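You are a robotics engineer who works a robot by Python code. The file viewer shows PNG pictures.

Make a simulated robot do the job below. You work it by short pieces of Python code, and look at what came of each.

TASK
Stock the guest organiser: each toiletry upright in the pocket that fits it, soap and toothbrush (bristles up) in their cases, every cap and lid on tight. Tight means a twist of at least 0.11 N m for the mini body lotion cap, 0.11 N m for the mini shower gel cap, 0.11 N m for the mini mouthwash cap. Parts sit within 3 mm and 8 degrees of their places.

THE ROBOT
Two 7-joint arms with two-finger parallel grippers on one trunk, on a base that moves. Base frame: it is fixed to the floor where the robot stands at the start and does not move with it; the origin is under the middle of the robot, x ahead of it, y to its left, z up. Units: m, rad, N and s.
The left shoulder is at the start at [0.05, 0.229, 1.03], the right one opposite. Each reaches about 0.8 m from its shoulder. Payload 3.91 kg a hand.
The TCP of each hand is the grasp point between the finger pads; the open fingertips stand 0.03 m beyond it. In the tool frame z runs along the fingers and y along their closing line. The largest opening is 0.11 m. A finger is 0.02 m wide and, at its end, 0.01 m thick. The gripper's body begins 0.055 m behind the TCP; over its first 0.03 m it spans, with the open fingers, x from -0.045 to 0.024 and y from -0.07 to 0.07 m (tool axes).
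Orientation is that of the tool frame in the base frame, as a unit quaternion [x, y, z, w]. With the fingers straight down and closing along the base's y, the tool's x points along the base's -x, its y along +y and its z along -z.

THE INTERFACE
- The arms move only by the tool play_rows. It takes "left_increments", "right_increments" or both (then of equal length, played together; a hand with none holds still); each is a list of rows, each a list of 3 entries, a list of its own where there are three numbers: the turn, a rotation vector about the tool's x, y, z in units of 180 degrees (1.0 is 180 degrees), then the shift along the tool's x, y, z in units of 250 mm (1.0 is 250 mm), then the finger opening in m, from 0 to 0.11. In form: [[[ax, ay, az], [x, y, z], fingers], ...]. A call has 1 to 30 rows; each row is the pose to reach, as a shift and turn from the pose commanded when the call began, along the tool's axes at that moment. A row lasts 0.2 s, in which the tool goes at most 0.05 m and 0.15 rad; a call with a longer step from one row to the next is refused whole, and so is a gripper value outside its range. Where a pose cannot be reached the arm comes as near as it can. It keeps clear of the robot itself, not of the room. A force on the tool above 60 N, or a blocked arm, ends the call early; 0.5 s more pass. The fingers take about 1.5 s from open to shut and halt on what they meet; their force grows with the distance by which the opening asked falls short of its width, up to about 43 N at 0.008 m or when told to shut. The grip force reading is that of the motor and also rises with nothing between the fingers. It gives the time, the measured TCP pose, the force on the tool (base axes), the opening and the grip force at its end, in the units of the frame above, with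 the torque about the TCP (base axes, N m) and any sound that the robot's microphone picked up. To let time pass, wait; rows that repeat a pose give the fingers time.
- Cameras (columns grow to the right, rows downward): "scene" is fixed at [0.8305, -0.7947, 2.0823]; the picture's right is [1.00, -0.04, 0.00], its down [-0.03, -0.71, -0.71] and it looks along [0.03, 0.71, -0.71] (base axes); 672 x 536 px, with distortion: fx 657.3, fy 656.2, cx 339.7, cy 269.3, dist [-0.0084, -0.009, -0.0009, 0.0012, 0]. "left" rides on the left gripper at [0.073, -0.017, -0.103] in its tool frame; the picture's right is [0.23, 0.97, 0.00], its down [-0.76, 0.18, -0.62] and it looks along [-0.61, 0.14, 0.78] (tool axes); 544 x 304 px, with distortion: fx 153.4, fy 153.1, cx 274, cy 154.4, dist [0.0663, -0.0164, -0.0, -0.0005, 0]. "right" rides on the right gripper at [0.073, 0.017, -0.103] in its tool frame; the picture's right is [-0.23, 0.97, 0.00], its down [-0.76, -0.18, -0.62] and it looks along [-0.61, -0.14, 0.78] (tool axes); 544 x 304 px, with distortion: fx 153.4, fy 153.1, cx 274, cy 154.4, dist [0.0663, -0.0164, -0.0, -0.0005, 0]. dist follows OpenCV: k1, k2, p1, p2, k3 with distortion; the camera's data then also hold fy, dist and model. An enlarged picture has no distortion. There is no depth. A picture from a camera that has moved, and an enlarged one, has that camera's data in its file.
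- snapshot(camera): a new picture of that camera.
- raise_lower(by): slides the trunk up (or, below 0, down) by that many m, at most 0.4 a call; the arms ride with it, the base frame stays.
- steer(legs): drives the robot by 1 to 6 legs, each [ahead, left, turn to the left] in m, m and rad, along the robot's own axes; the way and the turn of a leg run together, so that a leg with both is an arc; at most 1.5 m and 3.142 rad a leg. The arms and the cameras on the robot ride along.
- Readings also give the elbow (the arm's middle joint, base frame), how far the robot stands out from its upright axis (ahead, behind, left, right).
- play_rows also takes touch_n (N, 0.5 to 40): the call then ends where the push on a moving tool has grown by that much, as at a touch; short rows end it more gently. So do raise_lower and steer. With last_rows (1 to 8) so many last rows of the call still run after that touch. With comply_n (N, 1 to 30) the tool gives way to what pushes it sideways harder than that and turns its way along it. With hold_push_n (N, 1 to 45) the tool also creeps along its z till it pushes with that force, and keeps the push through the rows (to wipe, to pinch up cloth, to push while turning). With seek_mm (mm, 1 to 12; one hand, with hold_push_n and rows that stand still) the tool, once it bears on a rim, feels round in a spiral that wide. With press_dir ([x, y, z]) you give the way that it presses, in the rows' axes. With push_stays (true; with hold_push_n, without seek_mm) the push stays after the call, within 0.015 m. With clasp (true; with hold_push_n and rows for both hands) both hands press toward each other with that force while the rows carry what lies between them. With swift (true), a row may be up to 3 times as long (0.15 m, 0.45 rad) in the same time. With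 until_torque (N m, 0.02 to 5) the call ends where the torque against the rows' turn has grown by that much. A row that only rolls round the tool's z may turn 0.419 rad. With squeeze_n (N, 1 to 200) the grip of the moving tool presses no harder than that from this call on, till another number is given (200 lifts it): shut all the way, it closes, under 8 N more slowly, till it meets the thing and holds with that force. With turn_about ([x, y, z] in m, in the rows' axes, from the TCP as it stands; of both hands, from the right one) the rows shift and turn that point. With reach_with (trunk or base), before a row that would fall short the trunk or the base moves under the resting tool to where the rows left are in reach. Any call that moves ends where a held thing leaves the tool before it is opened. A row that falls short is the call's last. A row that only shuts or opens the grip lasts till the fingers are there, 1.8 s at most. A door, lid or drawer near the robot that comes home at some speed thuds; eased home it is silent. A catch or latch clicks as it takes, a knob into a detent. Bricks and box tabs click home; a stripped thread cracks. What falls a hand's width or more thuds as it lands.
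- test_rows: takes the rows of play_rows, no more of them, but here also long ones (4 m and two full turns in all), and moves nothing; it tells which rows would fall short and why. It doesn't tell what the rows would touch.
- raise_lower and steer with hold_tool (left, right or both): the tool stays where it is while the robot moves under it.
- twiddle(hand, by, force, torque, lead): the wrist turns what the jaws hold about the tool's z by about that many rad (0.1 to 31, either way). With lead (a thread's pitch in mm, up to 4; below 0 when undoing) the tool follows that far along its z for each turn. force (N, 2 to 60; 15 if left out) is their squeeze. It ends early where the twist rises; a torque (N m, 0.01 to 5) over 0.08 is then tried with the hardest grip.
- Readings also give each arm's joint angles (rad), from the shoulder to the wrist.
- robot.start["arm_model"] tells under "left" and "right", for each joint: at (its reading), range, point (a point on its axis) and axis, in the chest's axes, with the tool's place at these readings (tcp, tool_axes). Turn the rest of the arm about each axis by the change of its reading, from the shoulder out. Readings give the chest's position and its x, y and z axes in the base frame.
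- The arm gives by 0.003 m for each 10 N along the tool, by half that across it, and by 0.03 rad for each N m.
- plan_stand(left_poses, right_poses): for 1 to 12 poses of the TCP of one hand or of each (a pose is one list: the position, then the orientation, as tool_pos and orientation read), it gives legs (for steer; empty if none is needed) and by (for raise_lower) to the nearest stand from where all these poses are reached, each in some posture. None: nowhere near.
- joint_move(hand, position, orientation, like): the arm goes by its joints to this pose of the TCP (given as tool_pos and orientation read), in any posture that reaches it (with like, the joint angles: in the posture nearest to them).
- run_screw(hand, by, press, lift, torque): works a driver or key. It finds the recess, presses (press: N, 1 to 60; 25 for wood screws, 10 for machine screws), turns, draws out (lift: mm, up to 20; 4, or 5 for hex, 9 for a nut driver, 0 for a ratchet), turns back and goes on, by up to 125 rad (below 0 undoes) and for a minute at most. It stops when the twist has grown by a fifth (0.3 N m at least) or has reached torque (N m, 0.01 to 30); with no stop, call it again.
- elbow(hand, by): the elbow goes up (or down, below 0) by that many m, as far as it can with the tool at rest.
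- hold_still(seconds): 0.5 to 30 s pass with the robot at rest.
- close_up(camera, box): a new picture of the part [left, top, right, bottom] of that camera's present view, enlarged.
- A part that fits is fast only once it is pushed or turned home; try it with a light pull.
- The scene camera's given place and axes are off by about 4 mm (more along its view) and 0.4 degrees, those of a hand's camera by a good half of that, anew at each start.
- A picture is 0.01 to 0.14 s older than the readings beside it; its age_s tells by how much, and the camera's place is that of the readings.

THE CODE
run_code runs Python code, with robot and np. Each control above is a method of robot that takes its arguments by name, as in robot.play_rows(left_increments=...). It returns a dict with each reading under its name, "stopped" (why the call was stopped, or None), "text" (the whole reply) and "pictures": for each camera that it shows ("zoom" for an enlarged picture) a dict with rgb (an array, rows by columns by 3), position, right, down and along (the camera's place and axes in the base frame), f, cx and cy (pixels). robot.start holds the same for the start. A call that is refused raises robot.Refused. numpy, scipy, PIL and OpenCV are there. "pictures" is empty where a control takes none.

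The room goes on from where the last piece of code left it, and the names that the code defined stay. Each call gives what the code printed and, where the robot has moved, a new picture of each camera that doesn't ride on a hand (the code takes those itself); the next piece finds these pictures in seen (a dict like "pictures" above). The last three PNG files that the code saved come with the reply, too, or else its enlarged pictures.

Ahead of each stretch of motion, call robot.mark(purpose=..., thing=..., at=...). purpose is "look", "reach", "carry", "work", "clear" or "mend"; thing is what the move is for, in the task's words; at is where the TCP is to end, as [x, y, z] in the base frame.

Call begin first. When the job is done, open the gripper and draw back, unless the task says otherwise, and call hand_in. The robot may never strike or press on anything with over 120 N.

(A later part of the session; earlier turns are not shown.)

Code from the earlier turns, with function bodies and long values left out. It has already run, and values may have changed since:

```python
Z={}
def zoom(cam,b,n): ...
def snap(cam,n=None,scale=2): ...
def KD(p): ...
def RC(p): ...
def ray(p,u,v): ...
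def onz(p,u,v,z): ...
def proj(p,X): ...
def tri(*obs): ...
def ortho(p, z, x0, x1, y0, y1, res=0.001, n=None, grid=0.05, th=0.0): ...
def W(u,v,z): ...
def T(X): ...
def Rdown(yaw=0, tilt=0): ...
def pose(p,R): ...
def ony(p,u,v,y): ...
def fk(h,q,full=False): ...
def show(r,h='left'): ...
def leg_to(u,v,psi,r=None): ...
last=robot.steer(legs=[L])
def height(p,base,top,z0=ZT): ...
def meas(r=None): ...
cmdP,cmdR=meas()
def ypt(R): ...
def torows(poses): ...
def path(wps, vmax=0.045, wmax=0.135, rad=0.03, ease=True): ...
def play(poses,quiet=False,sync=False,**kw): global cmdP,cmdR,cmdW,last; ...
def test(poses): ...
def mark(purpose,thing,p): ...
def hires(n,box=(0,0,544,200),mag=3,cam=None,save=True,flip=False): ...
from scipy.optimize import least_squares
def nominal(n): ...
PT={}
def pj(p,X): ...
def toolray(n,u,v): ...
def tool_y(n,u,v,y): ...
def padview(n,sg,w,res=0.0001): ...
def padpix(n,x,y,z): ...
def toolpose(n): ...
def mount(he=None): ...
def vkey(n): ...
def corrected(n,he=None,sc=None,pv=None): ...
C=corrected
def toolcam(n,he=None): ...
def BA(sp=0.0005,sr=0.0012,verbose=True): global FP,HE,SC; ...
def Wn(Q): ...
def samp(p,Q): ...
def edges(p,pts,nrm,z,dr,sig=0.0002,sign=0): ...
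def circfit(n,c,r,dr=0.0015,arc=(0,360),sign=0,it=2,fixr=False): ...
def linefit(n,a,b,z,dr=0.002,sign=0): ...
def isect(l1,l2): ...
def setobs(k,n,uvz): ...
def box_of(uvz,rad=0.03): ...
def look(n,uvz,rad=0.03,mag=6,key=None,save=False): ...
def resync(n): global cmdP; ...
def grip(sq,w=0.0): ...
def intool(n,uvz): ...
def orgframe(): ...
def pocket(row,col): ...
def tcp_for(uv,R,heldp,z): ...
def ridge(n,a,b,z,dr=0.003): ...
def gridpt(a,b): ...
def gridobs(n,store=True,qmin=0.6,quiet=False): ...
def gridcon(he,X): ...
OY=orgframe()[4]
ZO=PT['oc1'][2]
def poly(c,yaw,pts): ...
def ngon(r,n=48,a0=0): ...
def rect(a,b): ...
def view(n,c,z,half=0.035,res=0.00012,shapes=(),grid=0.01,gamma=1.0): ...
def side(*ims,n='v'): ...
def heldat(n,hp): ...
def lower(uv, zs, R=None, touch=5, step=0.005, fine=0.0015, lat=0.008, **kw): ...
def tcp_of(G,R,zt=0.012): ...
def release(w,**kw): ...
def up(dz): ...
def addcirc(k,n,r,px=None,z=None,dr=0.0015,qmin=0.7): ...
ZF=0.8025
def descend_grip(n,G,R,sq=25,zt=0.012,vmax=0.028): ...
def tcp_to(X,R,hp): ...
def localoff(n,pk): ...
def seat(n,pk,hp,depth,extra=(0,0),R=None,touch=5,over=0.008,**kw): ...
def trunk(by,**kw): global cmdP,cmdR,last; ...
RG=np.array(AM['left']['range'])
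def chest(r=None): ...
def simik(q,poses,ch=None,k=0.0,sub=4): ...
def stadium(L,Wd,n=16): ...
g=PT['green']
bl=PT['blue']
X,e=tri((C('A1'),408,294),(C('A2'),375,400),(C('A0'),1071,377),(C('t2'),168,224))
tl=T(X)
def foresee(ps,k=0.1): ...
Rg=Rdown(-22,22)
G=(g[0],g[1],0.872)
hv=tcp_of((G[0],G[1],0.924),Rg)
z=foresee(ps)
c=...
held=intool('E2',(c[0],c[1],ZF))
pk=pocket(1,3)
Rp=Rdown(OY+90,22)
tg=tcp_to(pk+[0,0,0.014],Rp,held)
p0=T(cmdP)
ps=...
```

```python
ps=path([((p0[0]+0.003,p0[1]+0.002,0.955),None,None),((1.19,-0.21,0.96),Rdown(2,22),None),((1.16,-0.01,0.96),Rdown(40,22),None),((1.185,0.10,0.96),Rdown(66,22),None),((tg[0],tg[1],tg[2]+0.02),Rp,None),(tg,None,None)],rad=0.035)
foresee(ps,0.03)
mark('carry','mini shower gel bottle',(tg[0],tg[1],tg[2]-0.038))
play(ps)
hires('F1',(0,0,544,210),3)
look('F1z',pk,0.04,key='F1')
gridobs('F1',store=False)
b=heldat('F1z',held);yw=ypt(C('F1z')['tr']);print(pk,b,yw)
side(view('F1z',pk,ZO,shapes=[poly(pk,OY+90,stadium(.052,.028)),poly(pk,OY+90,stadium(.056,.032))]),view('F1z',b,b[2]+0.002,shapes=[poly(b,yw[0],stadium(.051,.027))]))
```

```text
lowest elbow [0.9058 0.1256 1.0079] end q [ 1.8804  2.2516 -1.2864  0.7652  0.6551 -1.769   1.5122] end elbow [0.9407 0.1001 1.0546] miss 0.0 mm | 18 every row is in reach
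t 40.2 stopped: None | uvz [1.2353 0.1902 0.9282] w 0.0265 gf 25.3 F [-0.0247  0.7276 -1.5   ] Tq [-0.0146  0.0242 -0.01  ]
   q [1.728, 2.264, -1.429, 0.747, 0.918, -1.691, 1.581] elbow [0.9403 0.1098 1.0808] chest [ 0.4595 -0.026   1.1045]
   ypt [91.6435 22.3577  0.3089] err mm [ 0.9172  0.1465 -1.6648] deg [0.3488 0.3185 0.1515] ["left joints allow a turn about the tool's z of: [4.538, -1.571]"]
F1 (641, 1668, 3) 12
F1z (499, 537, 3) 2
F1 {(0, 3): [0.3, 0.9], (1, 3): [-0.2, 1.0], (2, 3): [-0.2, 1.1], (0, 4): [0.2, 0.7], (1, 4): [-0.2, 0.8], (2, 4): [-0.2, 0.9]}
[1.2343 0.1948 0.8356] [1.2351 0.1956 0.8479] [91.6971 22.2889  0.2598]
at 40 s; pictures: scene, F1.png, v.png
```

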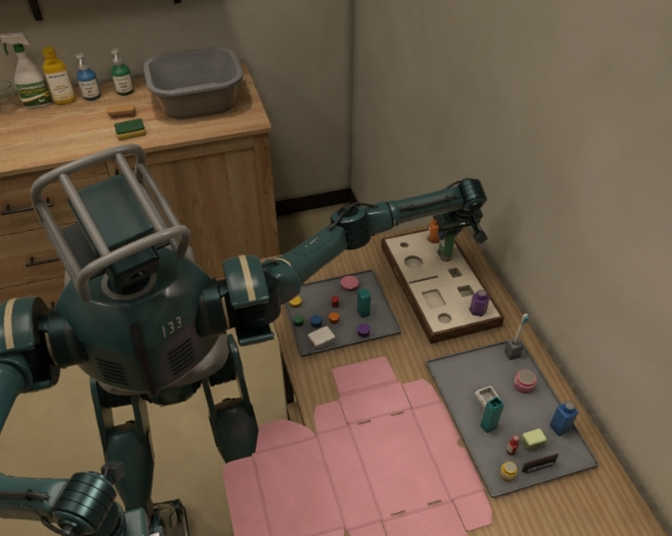

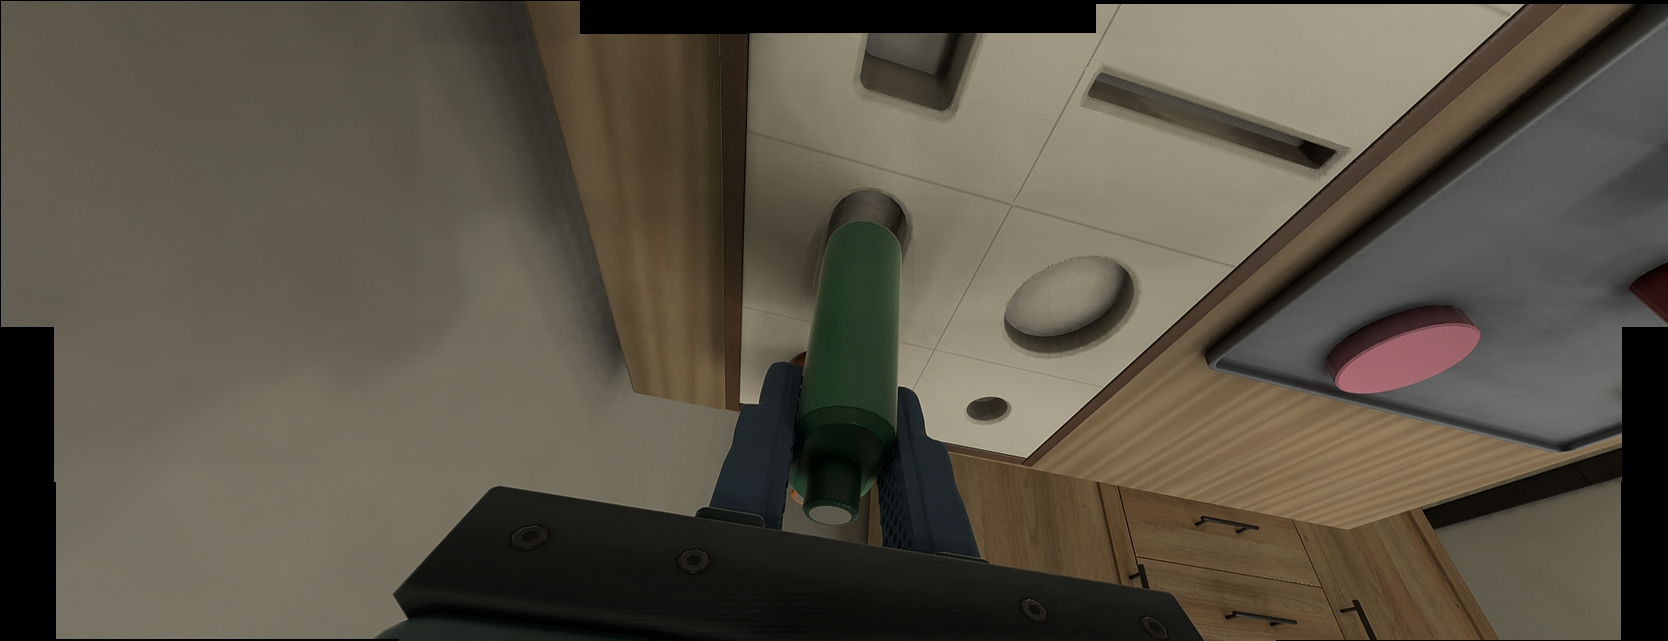

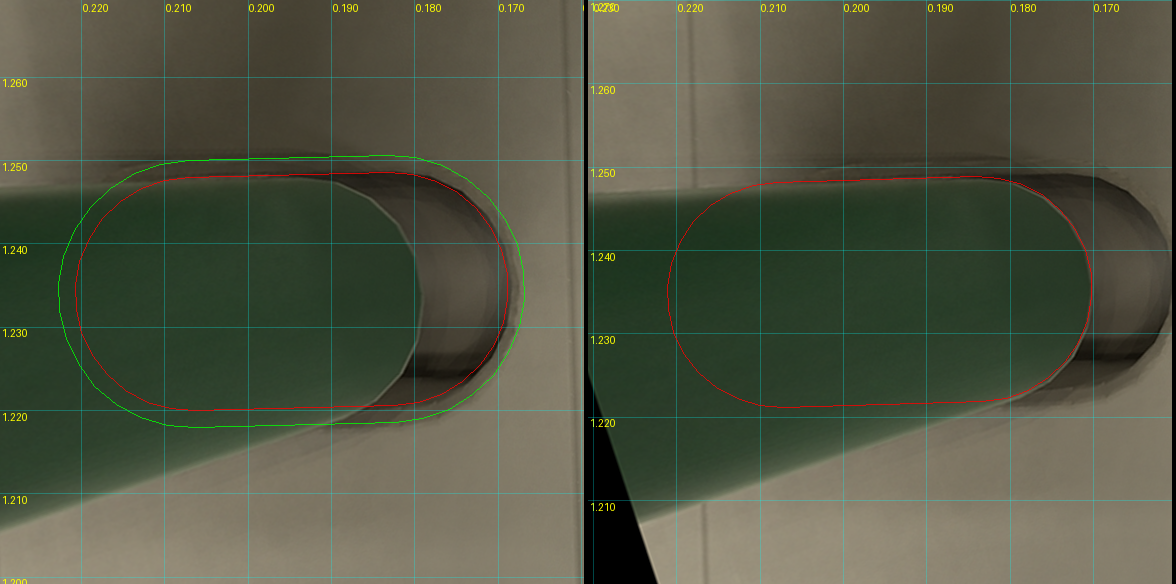

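```python
d=seat('F1',pk,held,0.024)
if d>0.02:
    mark('clear','mini shower gel bottle',up(0.06))
    release(0.042,quiet=True)
    Rt=Rdown(15,10);G=(tl[0],tl[1],0.874);hv=tcp_of((G[0],G[1],0.926),Rt)
    ps=path([(up(0.075),None,None),((1.17,0.0,0.97),Rdown(58,16),None),((hv[0],hv[1],0.96),Rt,0.044),(hv,None,None)],rad=0.04)
    if foresee(ps,0.03)>0.97:
        mark('reach','toothbrush case',tcp_of(G,Rt))
        play(ps)
        hires('G1',(0,0,544,210),3)
        look('G1z',tl,0.03,key='G1')
        side(view('G1z',tl,tl[2],half=0.025,shapes=[poly(tl,15,rect(.026,.022))]))
```

```text
off [-0.1801  0.9481] corr [-0.9872  0.0914] gap 12.29106770973576 expect z 0.8918391193687517
stopped bottom at [1.2348 0.1948 0.8135] depth 22.1 F [0.3876 0.7279 0.5   ] w 0.0265 elbow [0.9369 0.107  1.0611] q [1.819, 2.278, -1.515, 0.752, 0.894, -1.641, 1.602]
lowest elbow [0.9236 0.1239 1.061 ] end q [ 1.7706  1.7312 -1.6658  1.4442  1.3509 -1.6613  1.5228] end elbow [ 0.9978 -0.0441  1.0967] miss 0.0 mm | 15 every row is in reach
t 47.3 stopped: None | uvz [ 1.135  -0.3148  0.9393] w 0.0435 gf 0.1 F [-0.2427  0.2666  0.1   ] Tq [0.0048 0.0194 0.    ]
   q [1.485, 1.737, -1.429, 1.456, 1.403, -1.623, 1.538] elbow [ 0.9991 -0.0411  1.1085] chest [ 0.4597 -0.0259  1.1028]
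   ypt [15.0696  9.9375 -0.0867] err mm [-0.1562  0.7301  1.4823] deg [-0.0999  0.0378  0.0696] ["left joints allow a turn about the tool's z of: [4.538, -1.396]"]
G1 (641, 1668, 3) 12
G1z (414, 539, 3) 2
at 47 s; pictures: scene, G1.png, v.png
```

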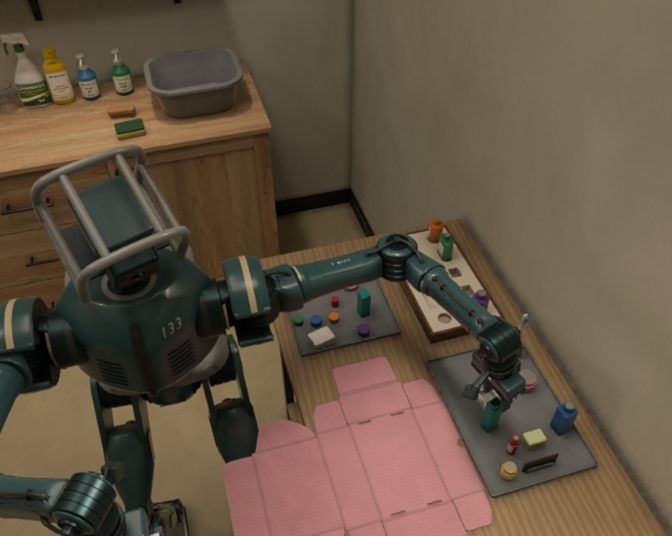

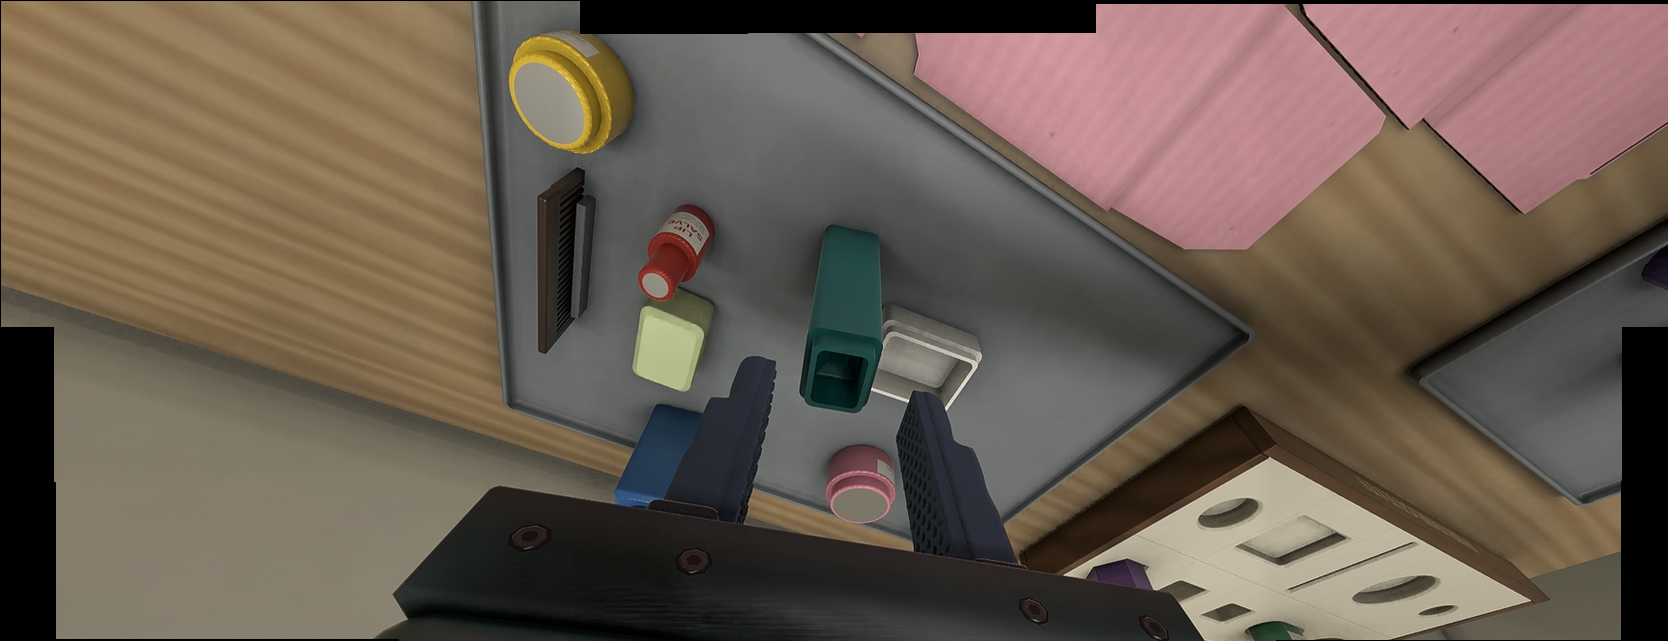

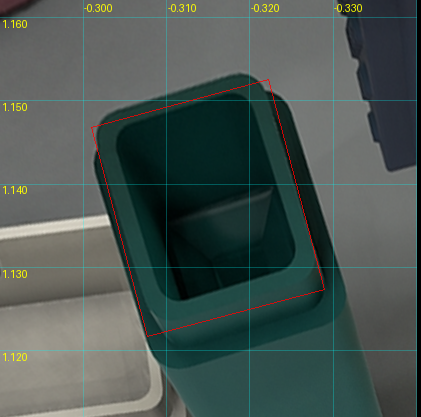

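```python
def rrect_pts(a,b,m=0.002,n=14):
    t=np.linspace(-1,1,n);P=[];N=[]
    for s_ in(1,-1):
        P+=[[s_*a/2,x*(b/2-m)] for x in t];N+=[[s_,0]]*n
        P+=[[x*(a/2-m),s_*b/2] for x in t];N+=[[0,s_]]*n
    return np.array(P),np.array(N,float)
def circ_pts(a,b=None,m=0,n=14):
    N=ngon(1,4*n);return N*a/2,N
def mvfit(views,c,yaw,a,b,kind='rect',sign=0,drs=(0.002,0.0012,0.0007),m=0.002,fix=(),sig=0.0002):
    x=np.array([c[0],c[1],c[2],np.radians(yaw)*0.02,a,b],float);f=rrect_pts if kind=='rect' else circ_pts
    if kind!='rect': fix=tuple(fix)+(3,5)
    cams=[C(n) for n in views]
    def geo(x):
        P,N=f(x[4],x[5],m);y=np.degrees(x[3]/0.02);return poly(x,y,P),poly((0,0),y,N)
    for dr in drs:
        P,N=geo(x);D=[]
        for p in cams:
            E,g_=edges(p,P,N,x[2],dr,sign=sign,sig=sig);X=Wn(np.c_[E,np.full(len(E),x[2])]);o=T(p['position']);D.append((o,np.c_[E,np.full(len(E),x[2])]-o,g_))
        x0=x.copy()
        def res(x):
            P,N=geo(x);r=[]
            for o,d,g_ in D:
                Q=o[:2]+d[:,:2]*((x[2]-o[2])/d[:,2])[:,None];r.append(((Q-P)*N).sum(1)*1000)
            return np.r_[np.concatenate(r),[(x[i]-x0[i])*(1e6 if i in fix else 10) for i in range(6)]]
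        s_=least_squares(res,x,loss='cauchy',f_scale=0.2,x_scale=0.001);x=s_.x
    q=(np.abs(s_.fun[:-6])<0.4).reshape(len(views),-1).mean(1)
    print('fit',views,x[:3],'yaw %.2f'%np.degrees(x[3]/0.02),'size',np.round(x[4:]*1000,2),'q',np.round(q,2))
    return x[:3],np.degrees(x[3]/0.02),x[4],x[5]
f=mvfit(['A1','A2','G1z','E1teal'],tl+[0,0,0.001],15,0.022,0.018,sign=1)
tl,tyaw=f[0],f[1]
side(*[view(n,tl,tl[2],half=0.02,shapes=[poly(tl,tyaw,rect(f[2],f[3]))],gamma=0.7) for n in ['A1','A2','G1z','E1teal']])
```

```text
fit ['A1', 'A2', 'G1z', 'E1teal'] [ 1.1373 -0.3138  0.9007] yaw 17.23 size [22.08 17.08] q [1.   1.   0.77 0.96]
at 47 s; pictures: v.png
```

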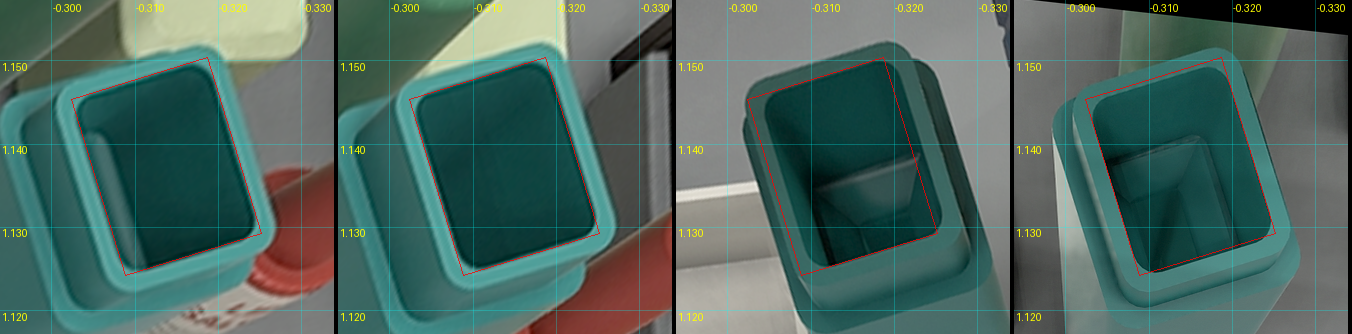

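```python
Rt=Rdown(tyaw,10);c=tl+[0,-0.0005,0]
descend_grip('G1z',(c[0],c[1],0.874),Rt)
look('G2',(c[0],c[1],0.86),0.035,save=True)
held=intool('G2',(c[0],c[1],ZF));print(held*1000);held[1]=0
pk=pocket(1,2);Rp=Rdown(OY+90,10);tg=tcp_to(pk+[0,0,0.014],Rp,held);print(tg)
p0=T(cmdP)
ps=path([((p0[0],p0[1]+0.002,0.955),None,None),((1.16,-0.01,0.96),Rdown(62,10),None),((1.18,0.07,0.96),Rdown(78,10),None),((tg[0],tg[1],tg[2]+0.02),Rp,None),(tg,None,None)],rad=0.035)
if foresee(ps,0.03)>0.97 and 0.023<last['left_width']<0.029:
    mark('carry','toothbrush case',(tg[0],tg[1],tg[2]-0.038))
    play(ps)
    hires('H1',(0,0,544,210),3)
    look('H1z',pk,0.04,key='H1')
    gridobs('H1',store=False)
    b=heldat('H1z',held);yw=ypt(C('H1z')['tr']);print(pk,b,yw)
    side(view('H1z',pk,ZO,shapes=[poly(pk,OY+90,rect(.031,.027)),poly(pk,OY+90,rect(.035,.031))]),view('H1z',b,b[2]+0.002,shapes=[poly(b,yw[0],rect(.030,.026))]))
```

```text
resync [-0.9561  0.9048  0.9332]
t 49.7 stopped: None | uvz [ 1.1365 -0.3174  0.8844] w 0.0255 gf 23.6 F [-0.0726 -0.2911 -1.3   ] Tq [-0.0097  0.0024 -0.03  ]
   q [1.403, 1.719, -1.534, 1.435, 1.436, -1.45, 1.6] elbow [ 0.9982 -0.0487  1.1087] chest [ 0.4597 -0.0259  1.1028]
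   ypt [17.3419 10.0252  0.0481] err mm [ 1.1778 -2.4564 -1.4177] deg [ 0.0534 -0.0097  0.1109] ["left joints allow a turn about the tool's z of: [4.538, -1.396]"]
G2 (500, 600, 3) 4
[11.4882  2.3735 80.9254]
(np.float64(1.236175714203019), np.float64(0.12217773447581226), np.float64(0.9312743823802612))
lowest elbow [ 0.998 -0.043  1.109] end q [ 1.5119  2.2738 -1.5445  0.8493  1.4393 -1.6107  1.7338] end elbow [0.9374 0.1116 1.1143] miss 0.0 mm | 14 every row is in reach
t 52.9 stopped: None | uvz [1.2382 0.12   0.9304] w 0.0255 gf 24.2 F [0.4846 0.7037 0.8   ] Tq [0.0024 0.0097 0.    ]
   q [1.588, 2.267, -1.517, 0.845, 1.347, -1.641, 1.733] elbow [0.9384 0.1084 1.1049] chest [ 0.4596 -0.0258  1.1072]
   ypt [91.8246  9.9097  0.0148] err mm [ 2.0385 -2.1639 -0.8744] deg [-0.0907  0.0122  0.3335] ["left joints allow a turn about the tool's z of: [4.712, -1.222]"]
H1 (641, 1668, 3) 12
H1z (459, 539, 3) 2
H1 {(0, 1): [0.8, 1.3], (0, 2): [0.7, 1.3], (1, 2): [0.6, 1.4], (2, 2): [0.9, 1.4], (0, 3): [0.7, 1.4], (1, 3): [0.6, 1.5], (2, 3): [0.9, 1.6], (0, 4): [0.6, 1.4]}
[1.2361 0.1249 0.8356] [1.2384 0.1231 0.8485] [91.811   9.8859 -0.1215]
at 53 s; pictures: scene, G2.png, H1.png, v.png
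```

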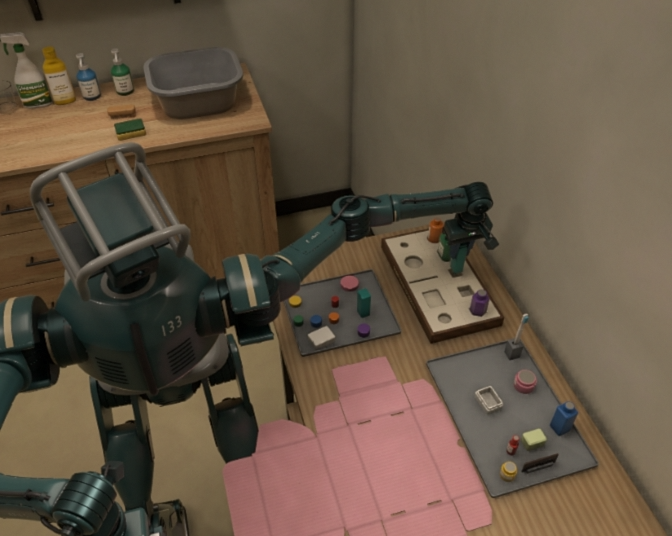

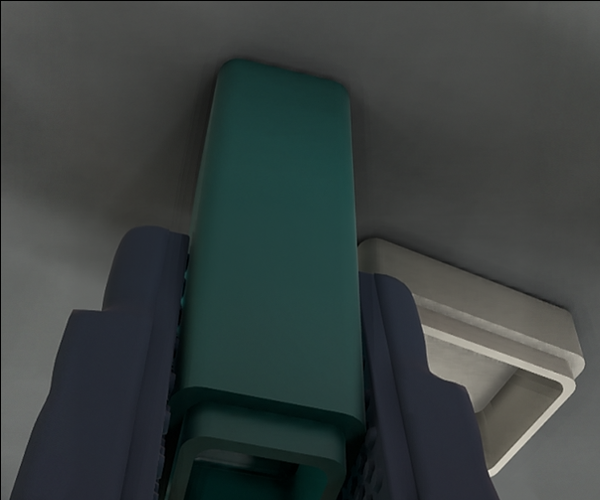

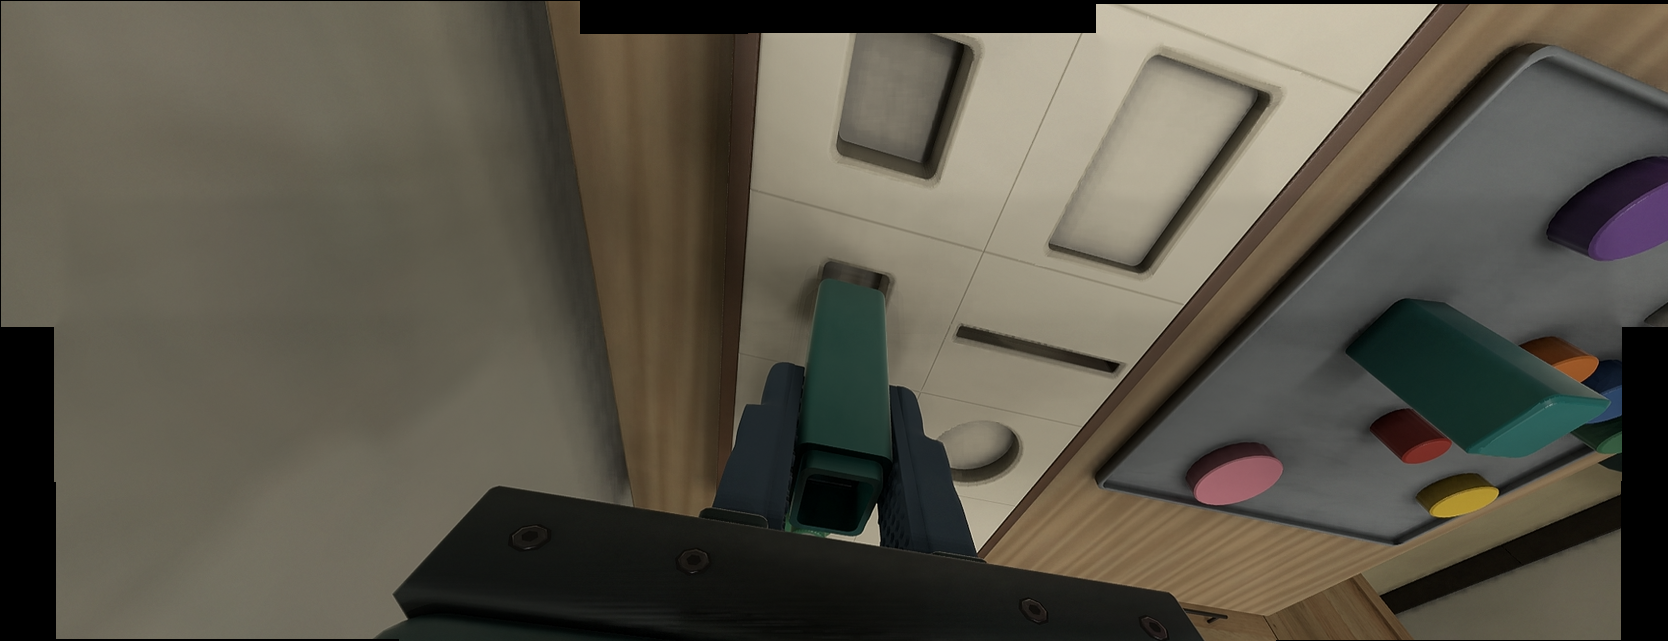

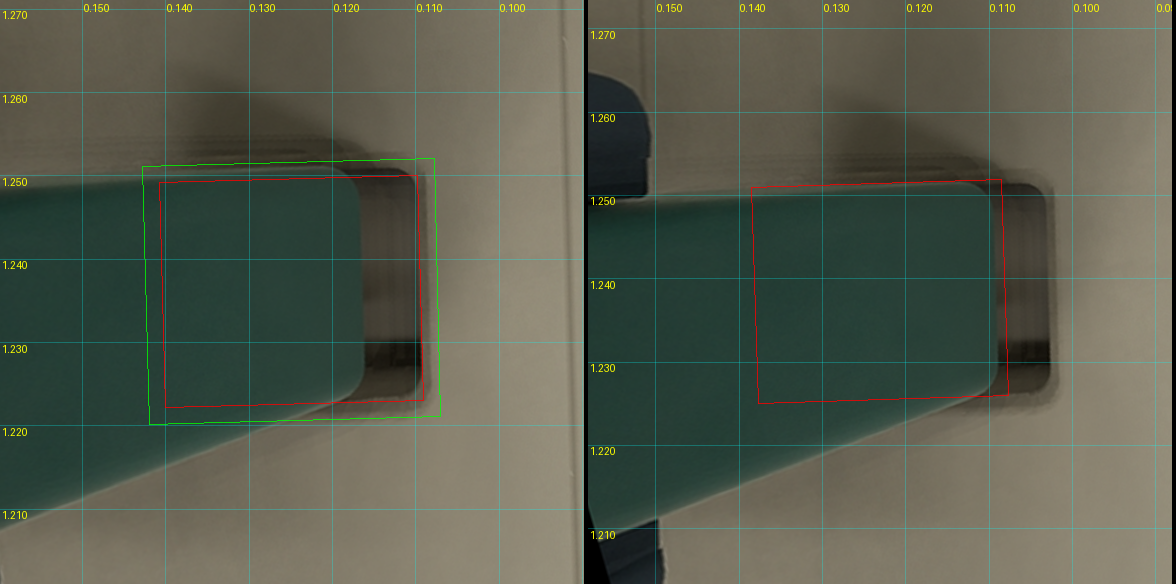

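```python
d=seat('H1',pk,held,0.023,extra=(0,-0.0007))
def resync(n,k=1.0):
    global cmdP
    d=C(n)['tp']-cmdP;cmdP=cmdP+k*d;return T(d)*1000
def descend_grip(n,G,R,sq=25,zt=0.012,vmax=0.028):
    print('resync',resync(n,0.6))
    play(path([(tcp_of(G,R,zt),R,None)],vmax=vmax),quiet=True)
    grip(sq)
for n,px in(('E1',(818,487)),): addcirc('blue',n,0.0085,px)
if d>0.02:
    mark('clear','toothbrush case',up(0.06))
    release(0.040,quiet=True)
    bl=PT['blue'];Rb=Rdown(12,30);G=(bl[0],bl[1],0.864);hv=tcp_of((G[0],G[1],0.918),Rb)
    ps=path([(up(0.075),None,None),((1.20,-0.03,0.972),Rdown(65,16),None),((1.195,-0.17,0.97),Rdown(38,24),None),((hv[0]-0.005,hv[1]+0.01,0.955),Rb,0.054),(hv,None,None)],rad=0.04)
    foresee(ps,0.03)
    foresee(ps+[(W(*tcp_of(G,Rb)),Rb,0.05)]*1,0.03)
```

```text
off [0.7316 1.4845] corr [-1.6122  2.5596] gap 12.933814776712182 expect z 0.8942794927286205
stopped bottom at [1.2348 0.1244 0.8315] depth 4.1 F [ 0.0731 -0.5335 -0.5   ] w 0.0255 elbow [0.9359 0.1133 1.0956] q [1.63, 2.283, -1.562, 0.86, 1.339, -1.613, 1.738]
blue E1 [ 1.2869 -0.3587  0.8938] 9.32 0.54
at 55 s; pictures: scene
```

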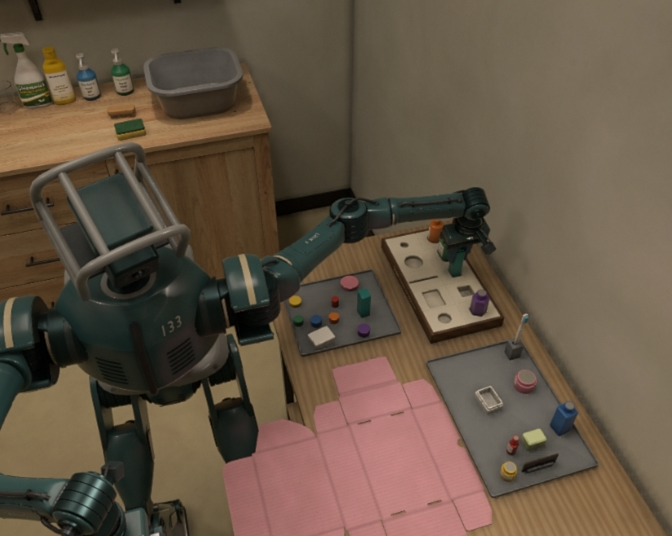

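```python
print(last['text'])
hires('H2',(0,0,544,210),3,save=False)
look('H2z',pk,0.03,key='H2',save=True)
gridobs('H2',store=False);off=localoff('H2',pk)
b=heldat('H2z',held);yw=ypt(C('H2z')['tr']);print(pk,off,b,yw)
side(view('H2z',pk,ZO,shapes=[poly(b,yw[0],rect(.030,.026)),poly(pk[:2]+off,OY+90,rect(.035,.031))],gamma=0.7,res=0.0001))
```

```text
clock: 54.6
left_tool_pos: [1.1686, 0.417, 0.9132]
left_orientation: [0.794, -0.602, -0.068, -0.052]
left_ft_force: [0.2, -0.5, -0.5]
left_ft_torque: [-0.04, -0.01, -0.02]
left_width: 0.0255
left_gripper_force: 24.0
left_joint angles: [1.63, 2.283, -1.562, 0.86, 1.339, -1.613, 1.738]
left_elbow: [0.8807, 0.3364, 1.0956]
right_tool_pos: [0.5214, -0.4217, 1.1043]
right_orientation: [0.614, 0.79, 0.0, -0.001]
right_ft_force: [0.7, 0.0, -0.4]
right_ft_torque: [0.01, -0.01, -0.01]
right_width: 0.11
right_gripper_force: 0.1
right_joint angles: [1.754, 0.23, -1.223, 1.211, 1.609, -1.997, 1.021]
right_elbow: [0.2655, -0.3227, 1.1707]
left joints allow a turn about the tool's z of: [4.712, -1.222]
trunk travel left (down, up): [-0.327, 0.176]
robot x, y, heading: [0.4521, 0.0878, -1.326]
stands out: [0.556, 0.295, 0.833, 0.353]
chest position: [0.4522, 0.0862, 1.1071]
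chest axes: [[0.2476, -0.9689, 0.0], [0.9689, 0.2476, -0.0001], [0.0001, 0.0, 1.0]]
stopped in row 6 (left hand): the force on the tool changed by as much as was asked; the commanded pose now lies on the row's line, as far along as the tool got
H2 (641, 1668, 3) 12
H2z (356, 538, 3) 2
H2 {(0, 1): [0.3, 0.7], (0, 2): [0.2, 0.4], (1, 2): [-0.2, 0.4], (2, 2): [-0.3, 0.4], (0, 3): [0.1, 0.2], (2, 3): [-0.1, 0.3], (0, 4): [0.1, 0.4]}
[1.2361 0.1249 0.8356] [-0.0002  0.0004] [1.2351 0.1249 0.8305] [91.694   9.8275 -0.1206]
at 55 s; pictures: H2z.png, v.png
```

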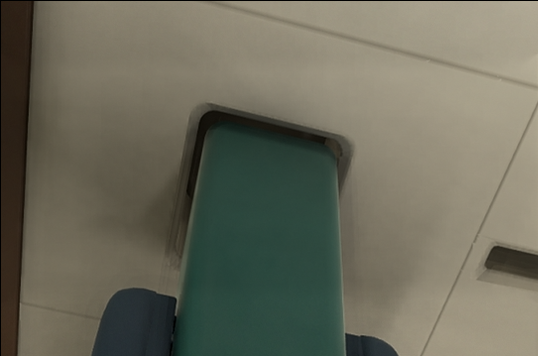

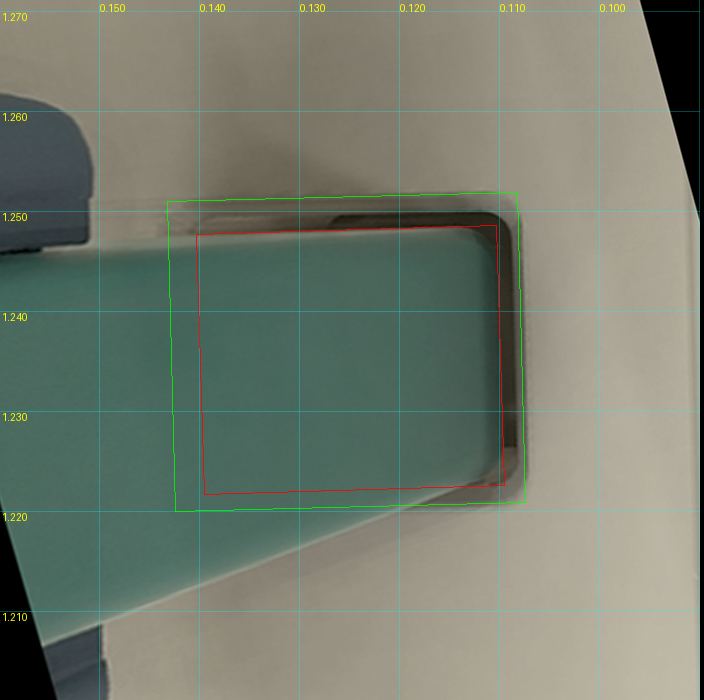

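```python
def bottomdepth(hp,pk):
    P,Rm=meas();bb=T(P+Rm.apply(hp));r=last
    print('stopped' if r['stopped'] else 'NO TOUCH','bottom at',bb,'depth %.1f'%((pk[2]-bb[2])*1000),'F',T(r['left_ft_force']),'w',r['left_width']);return pk[2]-bb[2]
p0=T(cmdP)
lower(p0[:2]+[0.0008,-0.0002],(0.897,0.886),touch=7,lat=0.003,quiet=True)
d=bottomdepth(held,pk)
if d>0.02:
    mark('clear','toothbrush case',up(0.06))
    release(0.040,quiet=True)
    bl=PT['blue'];Rb=Rdown(12,30);G=(bl[0],bl[1],0.864);hv=tcp_of((G[0],G[1],0.918),Rb)
    ps=path([(up(0.075),None,None),((1.20,-0.03,0.972),Rdown(65,16),None),((1.195,-0.17,0.97),Rdown(38,24),None),((hv[0]-0.005,hv[1]+0.01,0.955),Rb,0.054),(hv,None,None)],rad=0.04)
    foresee(ps,0.03)
    foresee(ps+[(W(*tcp_of(G,Rb)),Rb,0.05)]*1,0.03)
```

```text
stopped bottom at [1.2347 0.125  0.8089] depth 26.7 F [-0.0952 -2.862   2.8   ] w 0.0255
lowest elbow [ 0.9875 -0.1581  1.0925] end q [ 1.33    1.3505 -1.2615  0.6976  1.0034 -1.3546  1.1641] end elbow [ 0.9875 -0.1581  1.0925] miss 0.0 mm | 16 every row is in reach
lowest elbow [ 0.9846 -0.164   1.0768] end q [ 1.1915  1.3186 -1.2911  0.6515  1.0936 -1.2261  1.2112] end elbow [ 0.9846 -0.164   1.0768] miss 0.0 mm | 17 every row is in reach
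at 58 s; pictures: scene
```

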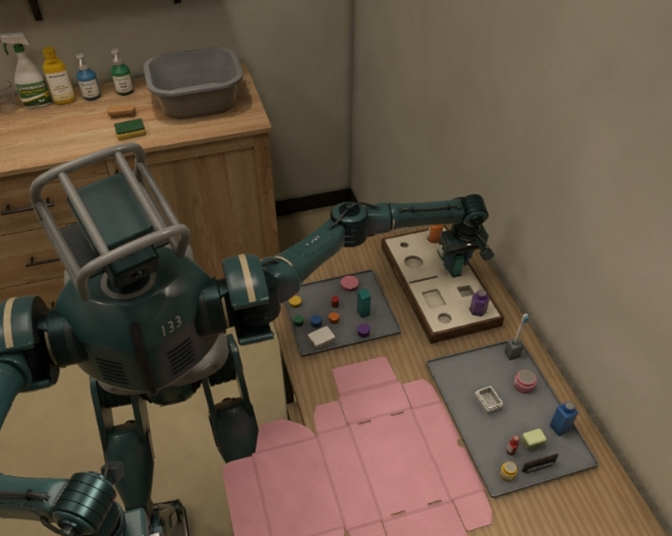

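```python
mark('reach','mini body lotion bottle',tcp_of(G,Rb))
play(ps)
hires('I1',(0,0,544,210),3)
look('I1z',(G[0],G[1],0.885),0.035,key='I1',save=True)
c,r,q=circfit('I1z',bl,0.0085,0.002);print(bl,c,r,q)
side(view('I1z',c,0.878,shapes=[poly(c,12,rect(.034,.034))]))
```

```text
t 61.9 stopped: None | uvz [ 1.2815 -0.3607  0.9267] w 0.0547 gf 0.1 F [-0.1454 -0.1699 -0.4   ] Tq [-0.0049  0.0218  0.02  ]
   q [1.316, 1.356, -1.258, 0.705, 1.009, -1.353, 1.161] elbow [ 0.9873 -0.1561  1.0933] chest [ 0.4595 -0.0258  1.1071]
   ypt [11.7129 29.9389  0.4295] err mm [-0.1541  0.8039 -1.6923] deg [ 0.4077  0.1488 -0.2869] ["left joints allow a turn about the tool's z of: [4.189, -1.745]"]
I1 (641, 1668, 3) 12
I1z (415, 569, 3) 4
[ 1.2875 -0.3603  0.8938] [ 1.2892 -0.3595  0.8938] 0.00853257771849728 0.9722222222222222
at 62 s; pictures: scene, I1.png, I1z.png, v.png
```

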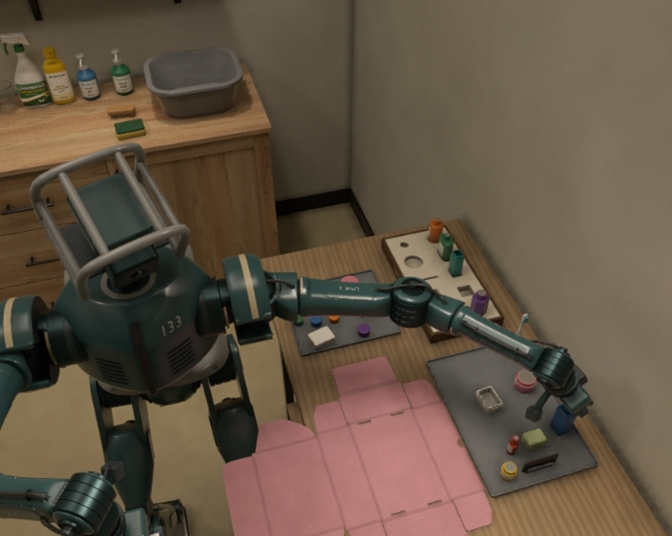

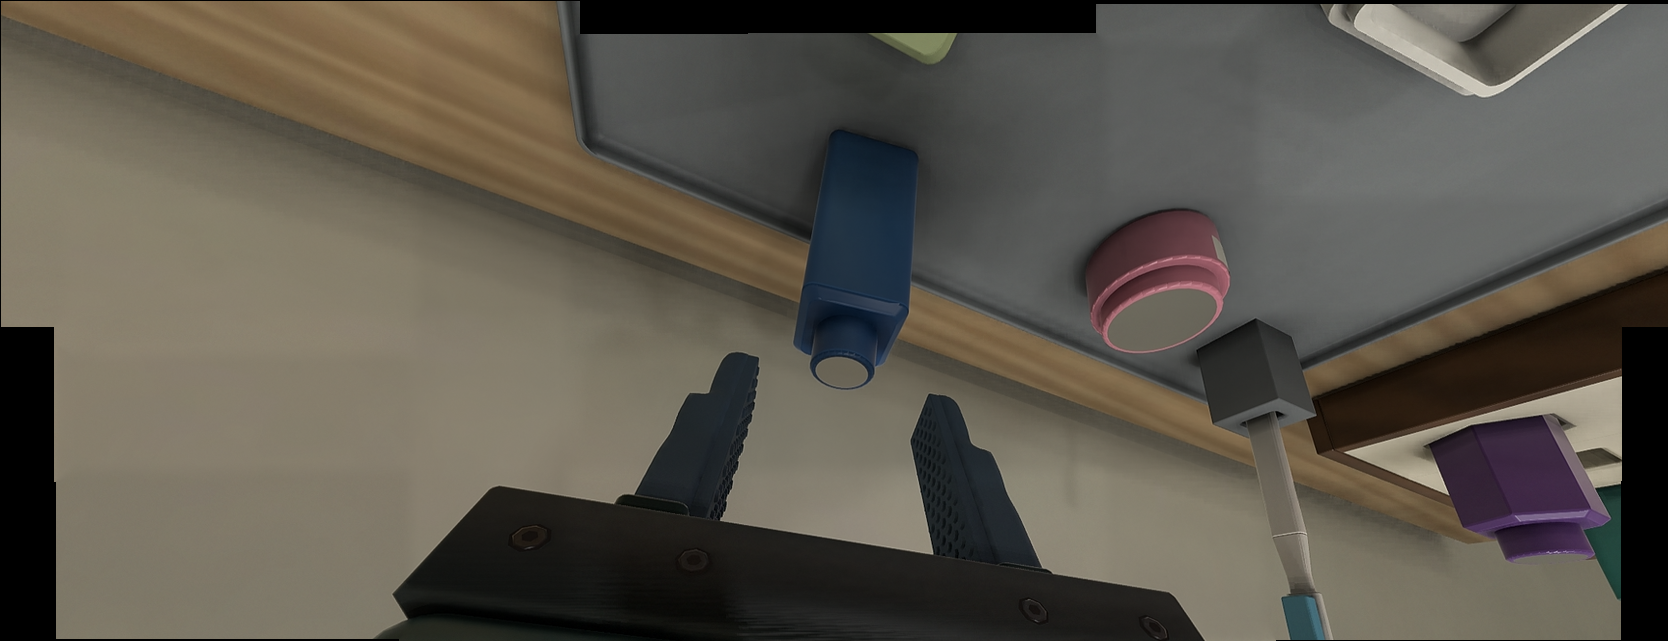

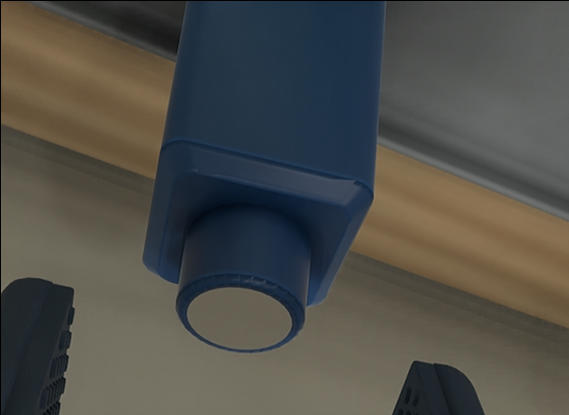

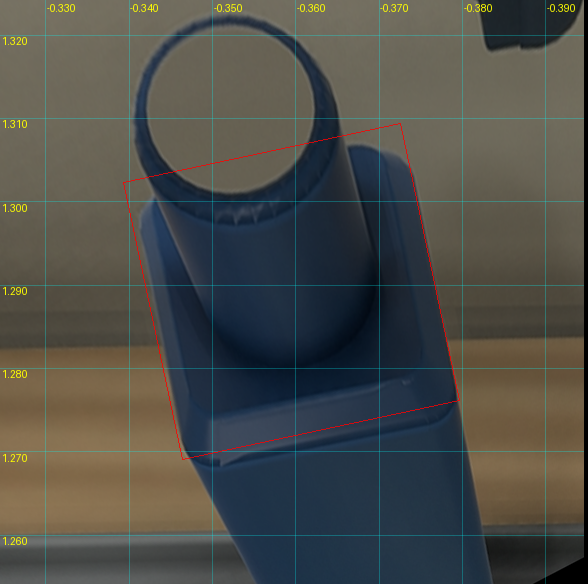

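```python
c=np.array([1.2883,-0.3597,0.894])
descend_grip('I1z',(c[0],c[1],0.864),Rb)
look('I2',(c[0],c[1],0.83),0.035,save=False)
held=intool('I2',(c[0],c[1],ZF));print(held*1000);held[1]=0
pk=pocket(1,1);Rp=Rdown(OY,30);tg=tcp_to(pk+[0,0,0.014],Rp,held);print(tg)
p0=T(cmdP)
ps=path([((p0[0]-0.005,p0[1]+0.002,0.945),None,None),((1.195,-0.19,0.96),Rdown(7,30),None),((1.16,-0.02,0.96),Rdown(3,30),None),((1.17,tg[1],0.955),Rp,None),((tg[0],tg[1],tg[2]+0.02),Rp,None),(tg,None,None)],rad=0.035)
if foresee(ps,0.03)>0.97 and 0.03<last['left_width']<0.037:
    mark('carry','mini body lotion bottle',(tg[0],tg[1],tg[2]-0.038))
    play(ps)
    hires('J1',(0,0,544,210),3)
    look('J1z',pk,0.04,key='J1')
    gridobs('J1',store=False);off=localoff('J1',pk);wd=last['left_width']+0.0005
    b=heldat('J1z',held);yw=ypt(C('J1z')['tr']);print(pk,b,yw)
    side(view('J1z',pk,ZO,shapes=[poly(pk[:2]+off,OY,rect(.035,.035)),poly(pk[:2]+off,OY,rect(.039,.039))]),view('J1z',b,b[2]+0.002,shapes=[poly(b,yw[0],rect(wd,wd))]))
```

```text
resync [-0.225   1.6298 -2.3806]
t 64.3 stopped: None | uvz [ 1.2817 -0.3606  0.8722] w 0.0335 gf 24.7 F [0.6303 0.4612 0.6   ] Tq [-0.0024  0.0315  0.01  ]
   q [1.216, 1.319, -1.351, 0.646, 1.124, -1.211, 1.208] elbow [ 0.9848 -0.1639  1.079 ] chest [ 0.4595 -0.0257  1.1077]
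   ypt [11.6839 29.9138  0.3216] err mm [-0.693   0.3558 -2.1923] deg [ 0.297   0.1507 -0.3158] ["left joints allow a turn about the tool's z of: [4.189, -1.745]"]
I2 (412, 566, 3) 4
[29.3291 -0.9987 63.0968]
(np.float64(1.231794679850653), np.float64(0.05488686074836198), np.float64(0.9188875669340008))
lowest elbow [ 0.9874 -0.1576  1.0868] end q [ 1.4025  2.47   -1.7103  1.5569  1.3931 -0.9111  0.677 ] end elbow [0.8959 0.1544 1.1436] miss 162.2 mm | 15 every row is in reach
t 69.4 stopped: None | uvz [1.2313 0.0559 0.9162] w 0.0333 gf 24.5 F [ 1.0187 -0.0479 -1.2   ] Tq [0.0024 0.0097 0.    ]
   q [2.58, 2.498, -1.281, 1.536, 0.436, -1.71, 0.065] elbow [0.8884 0.0578 0.9116] chest [ 0.4596 -0.0258  1.1074]
   ypt [ 1.5331 30.0954  0.229 ] err mm [-0.5007  0.9961 -2.6876] deg [ 0.2315 -0.0891  0.0419] ["left joints allow a turn about the tool's z of: [3.316, -3.142]"]
J1 (641, 1668, 3) 12
J1z (505, 563, 3) 4
J1 {(1, 1): [-1.1, 0.9], (2, 1): [-1.1, 0.8], (1, 2): [-1.2, 0.7], (1, 3): [-1.3, 0.4], (1, 4): [-1.4, -0.1], (1, 5): [-1.5, -0.5]}
[1.2379 0.055  0.8356] [1.2375 0.0564 0.8479] [ 1.58   30.0755  0.129 ]
at 69 s; pictures: scene, J1.png, v.png
```

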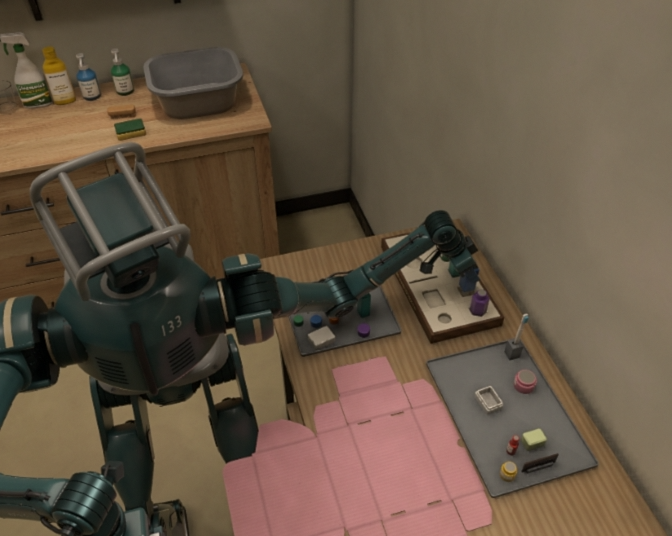

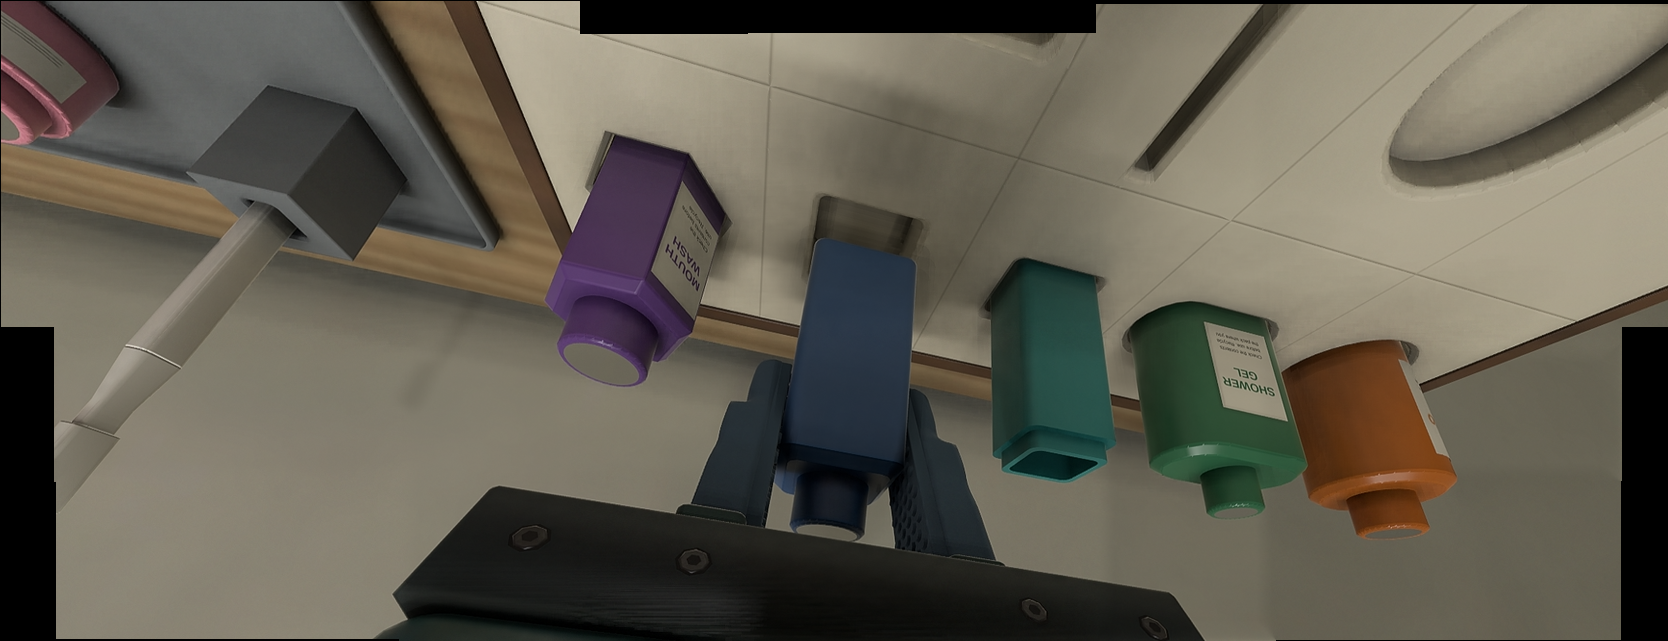

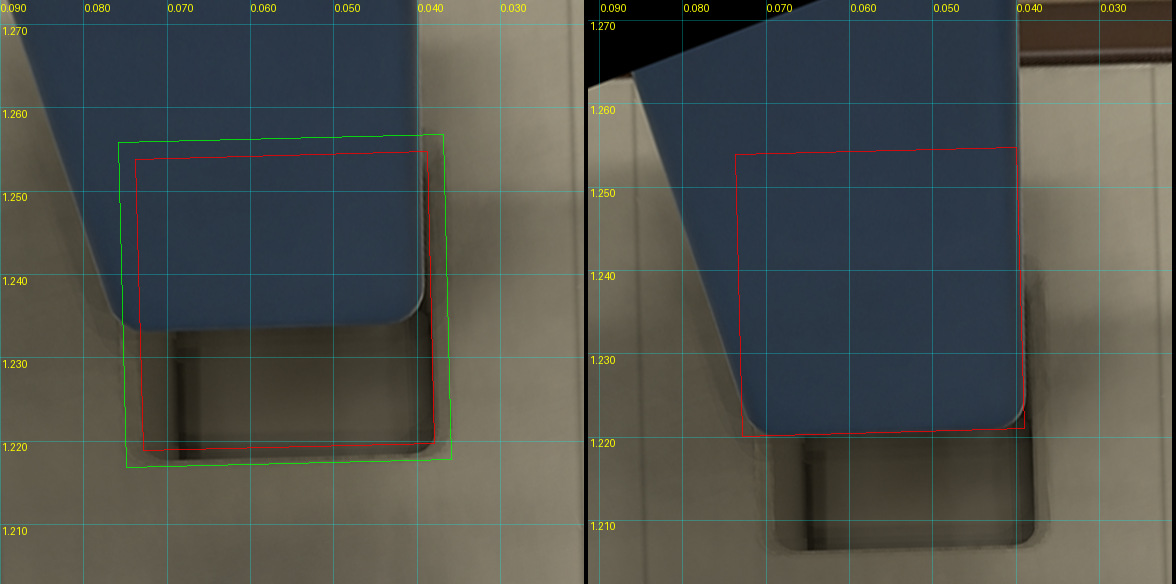

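```python
mark('carry','mini body lotion bottle',(tg[0],tg[1],tg[2]-0.038))
last=robot.elbow(hand='left',by=0.22);show(last);print(last['text'].split('chest axes')[1])
zoom('scene',[272,258,412,370],'caps2')
```

```text
t 70.5 stopped: None | uvz [1.2314 0.0555 0.9166] w 0.0333 gf 24.8 F [-0.0239 -0.5093 -1.5   ] Tq [-0.0194  0.0048  0.02  ]
   q [2.262, 2.56, -1.384, 1.536, 0.73, -1.559, 0.297] elbow [0.873  0.1171 0.9519] chest [ 0.4597 -0.0258  1.1076]
: [[0.2475, -0.9689, -0.0001], [0.9689, 0.2475, -0.0002], [0.0002, 0.0, 1.0]]
caps2 {'f': 3149.0, 'cx': 324.9, 'cy': 53.9} (538, 672, 3)
at 71 s; pictures: scene, caps2.png
```

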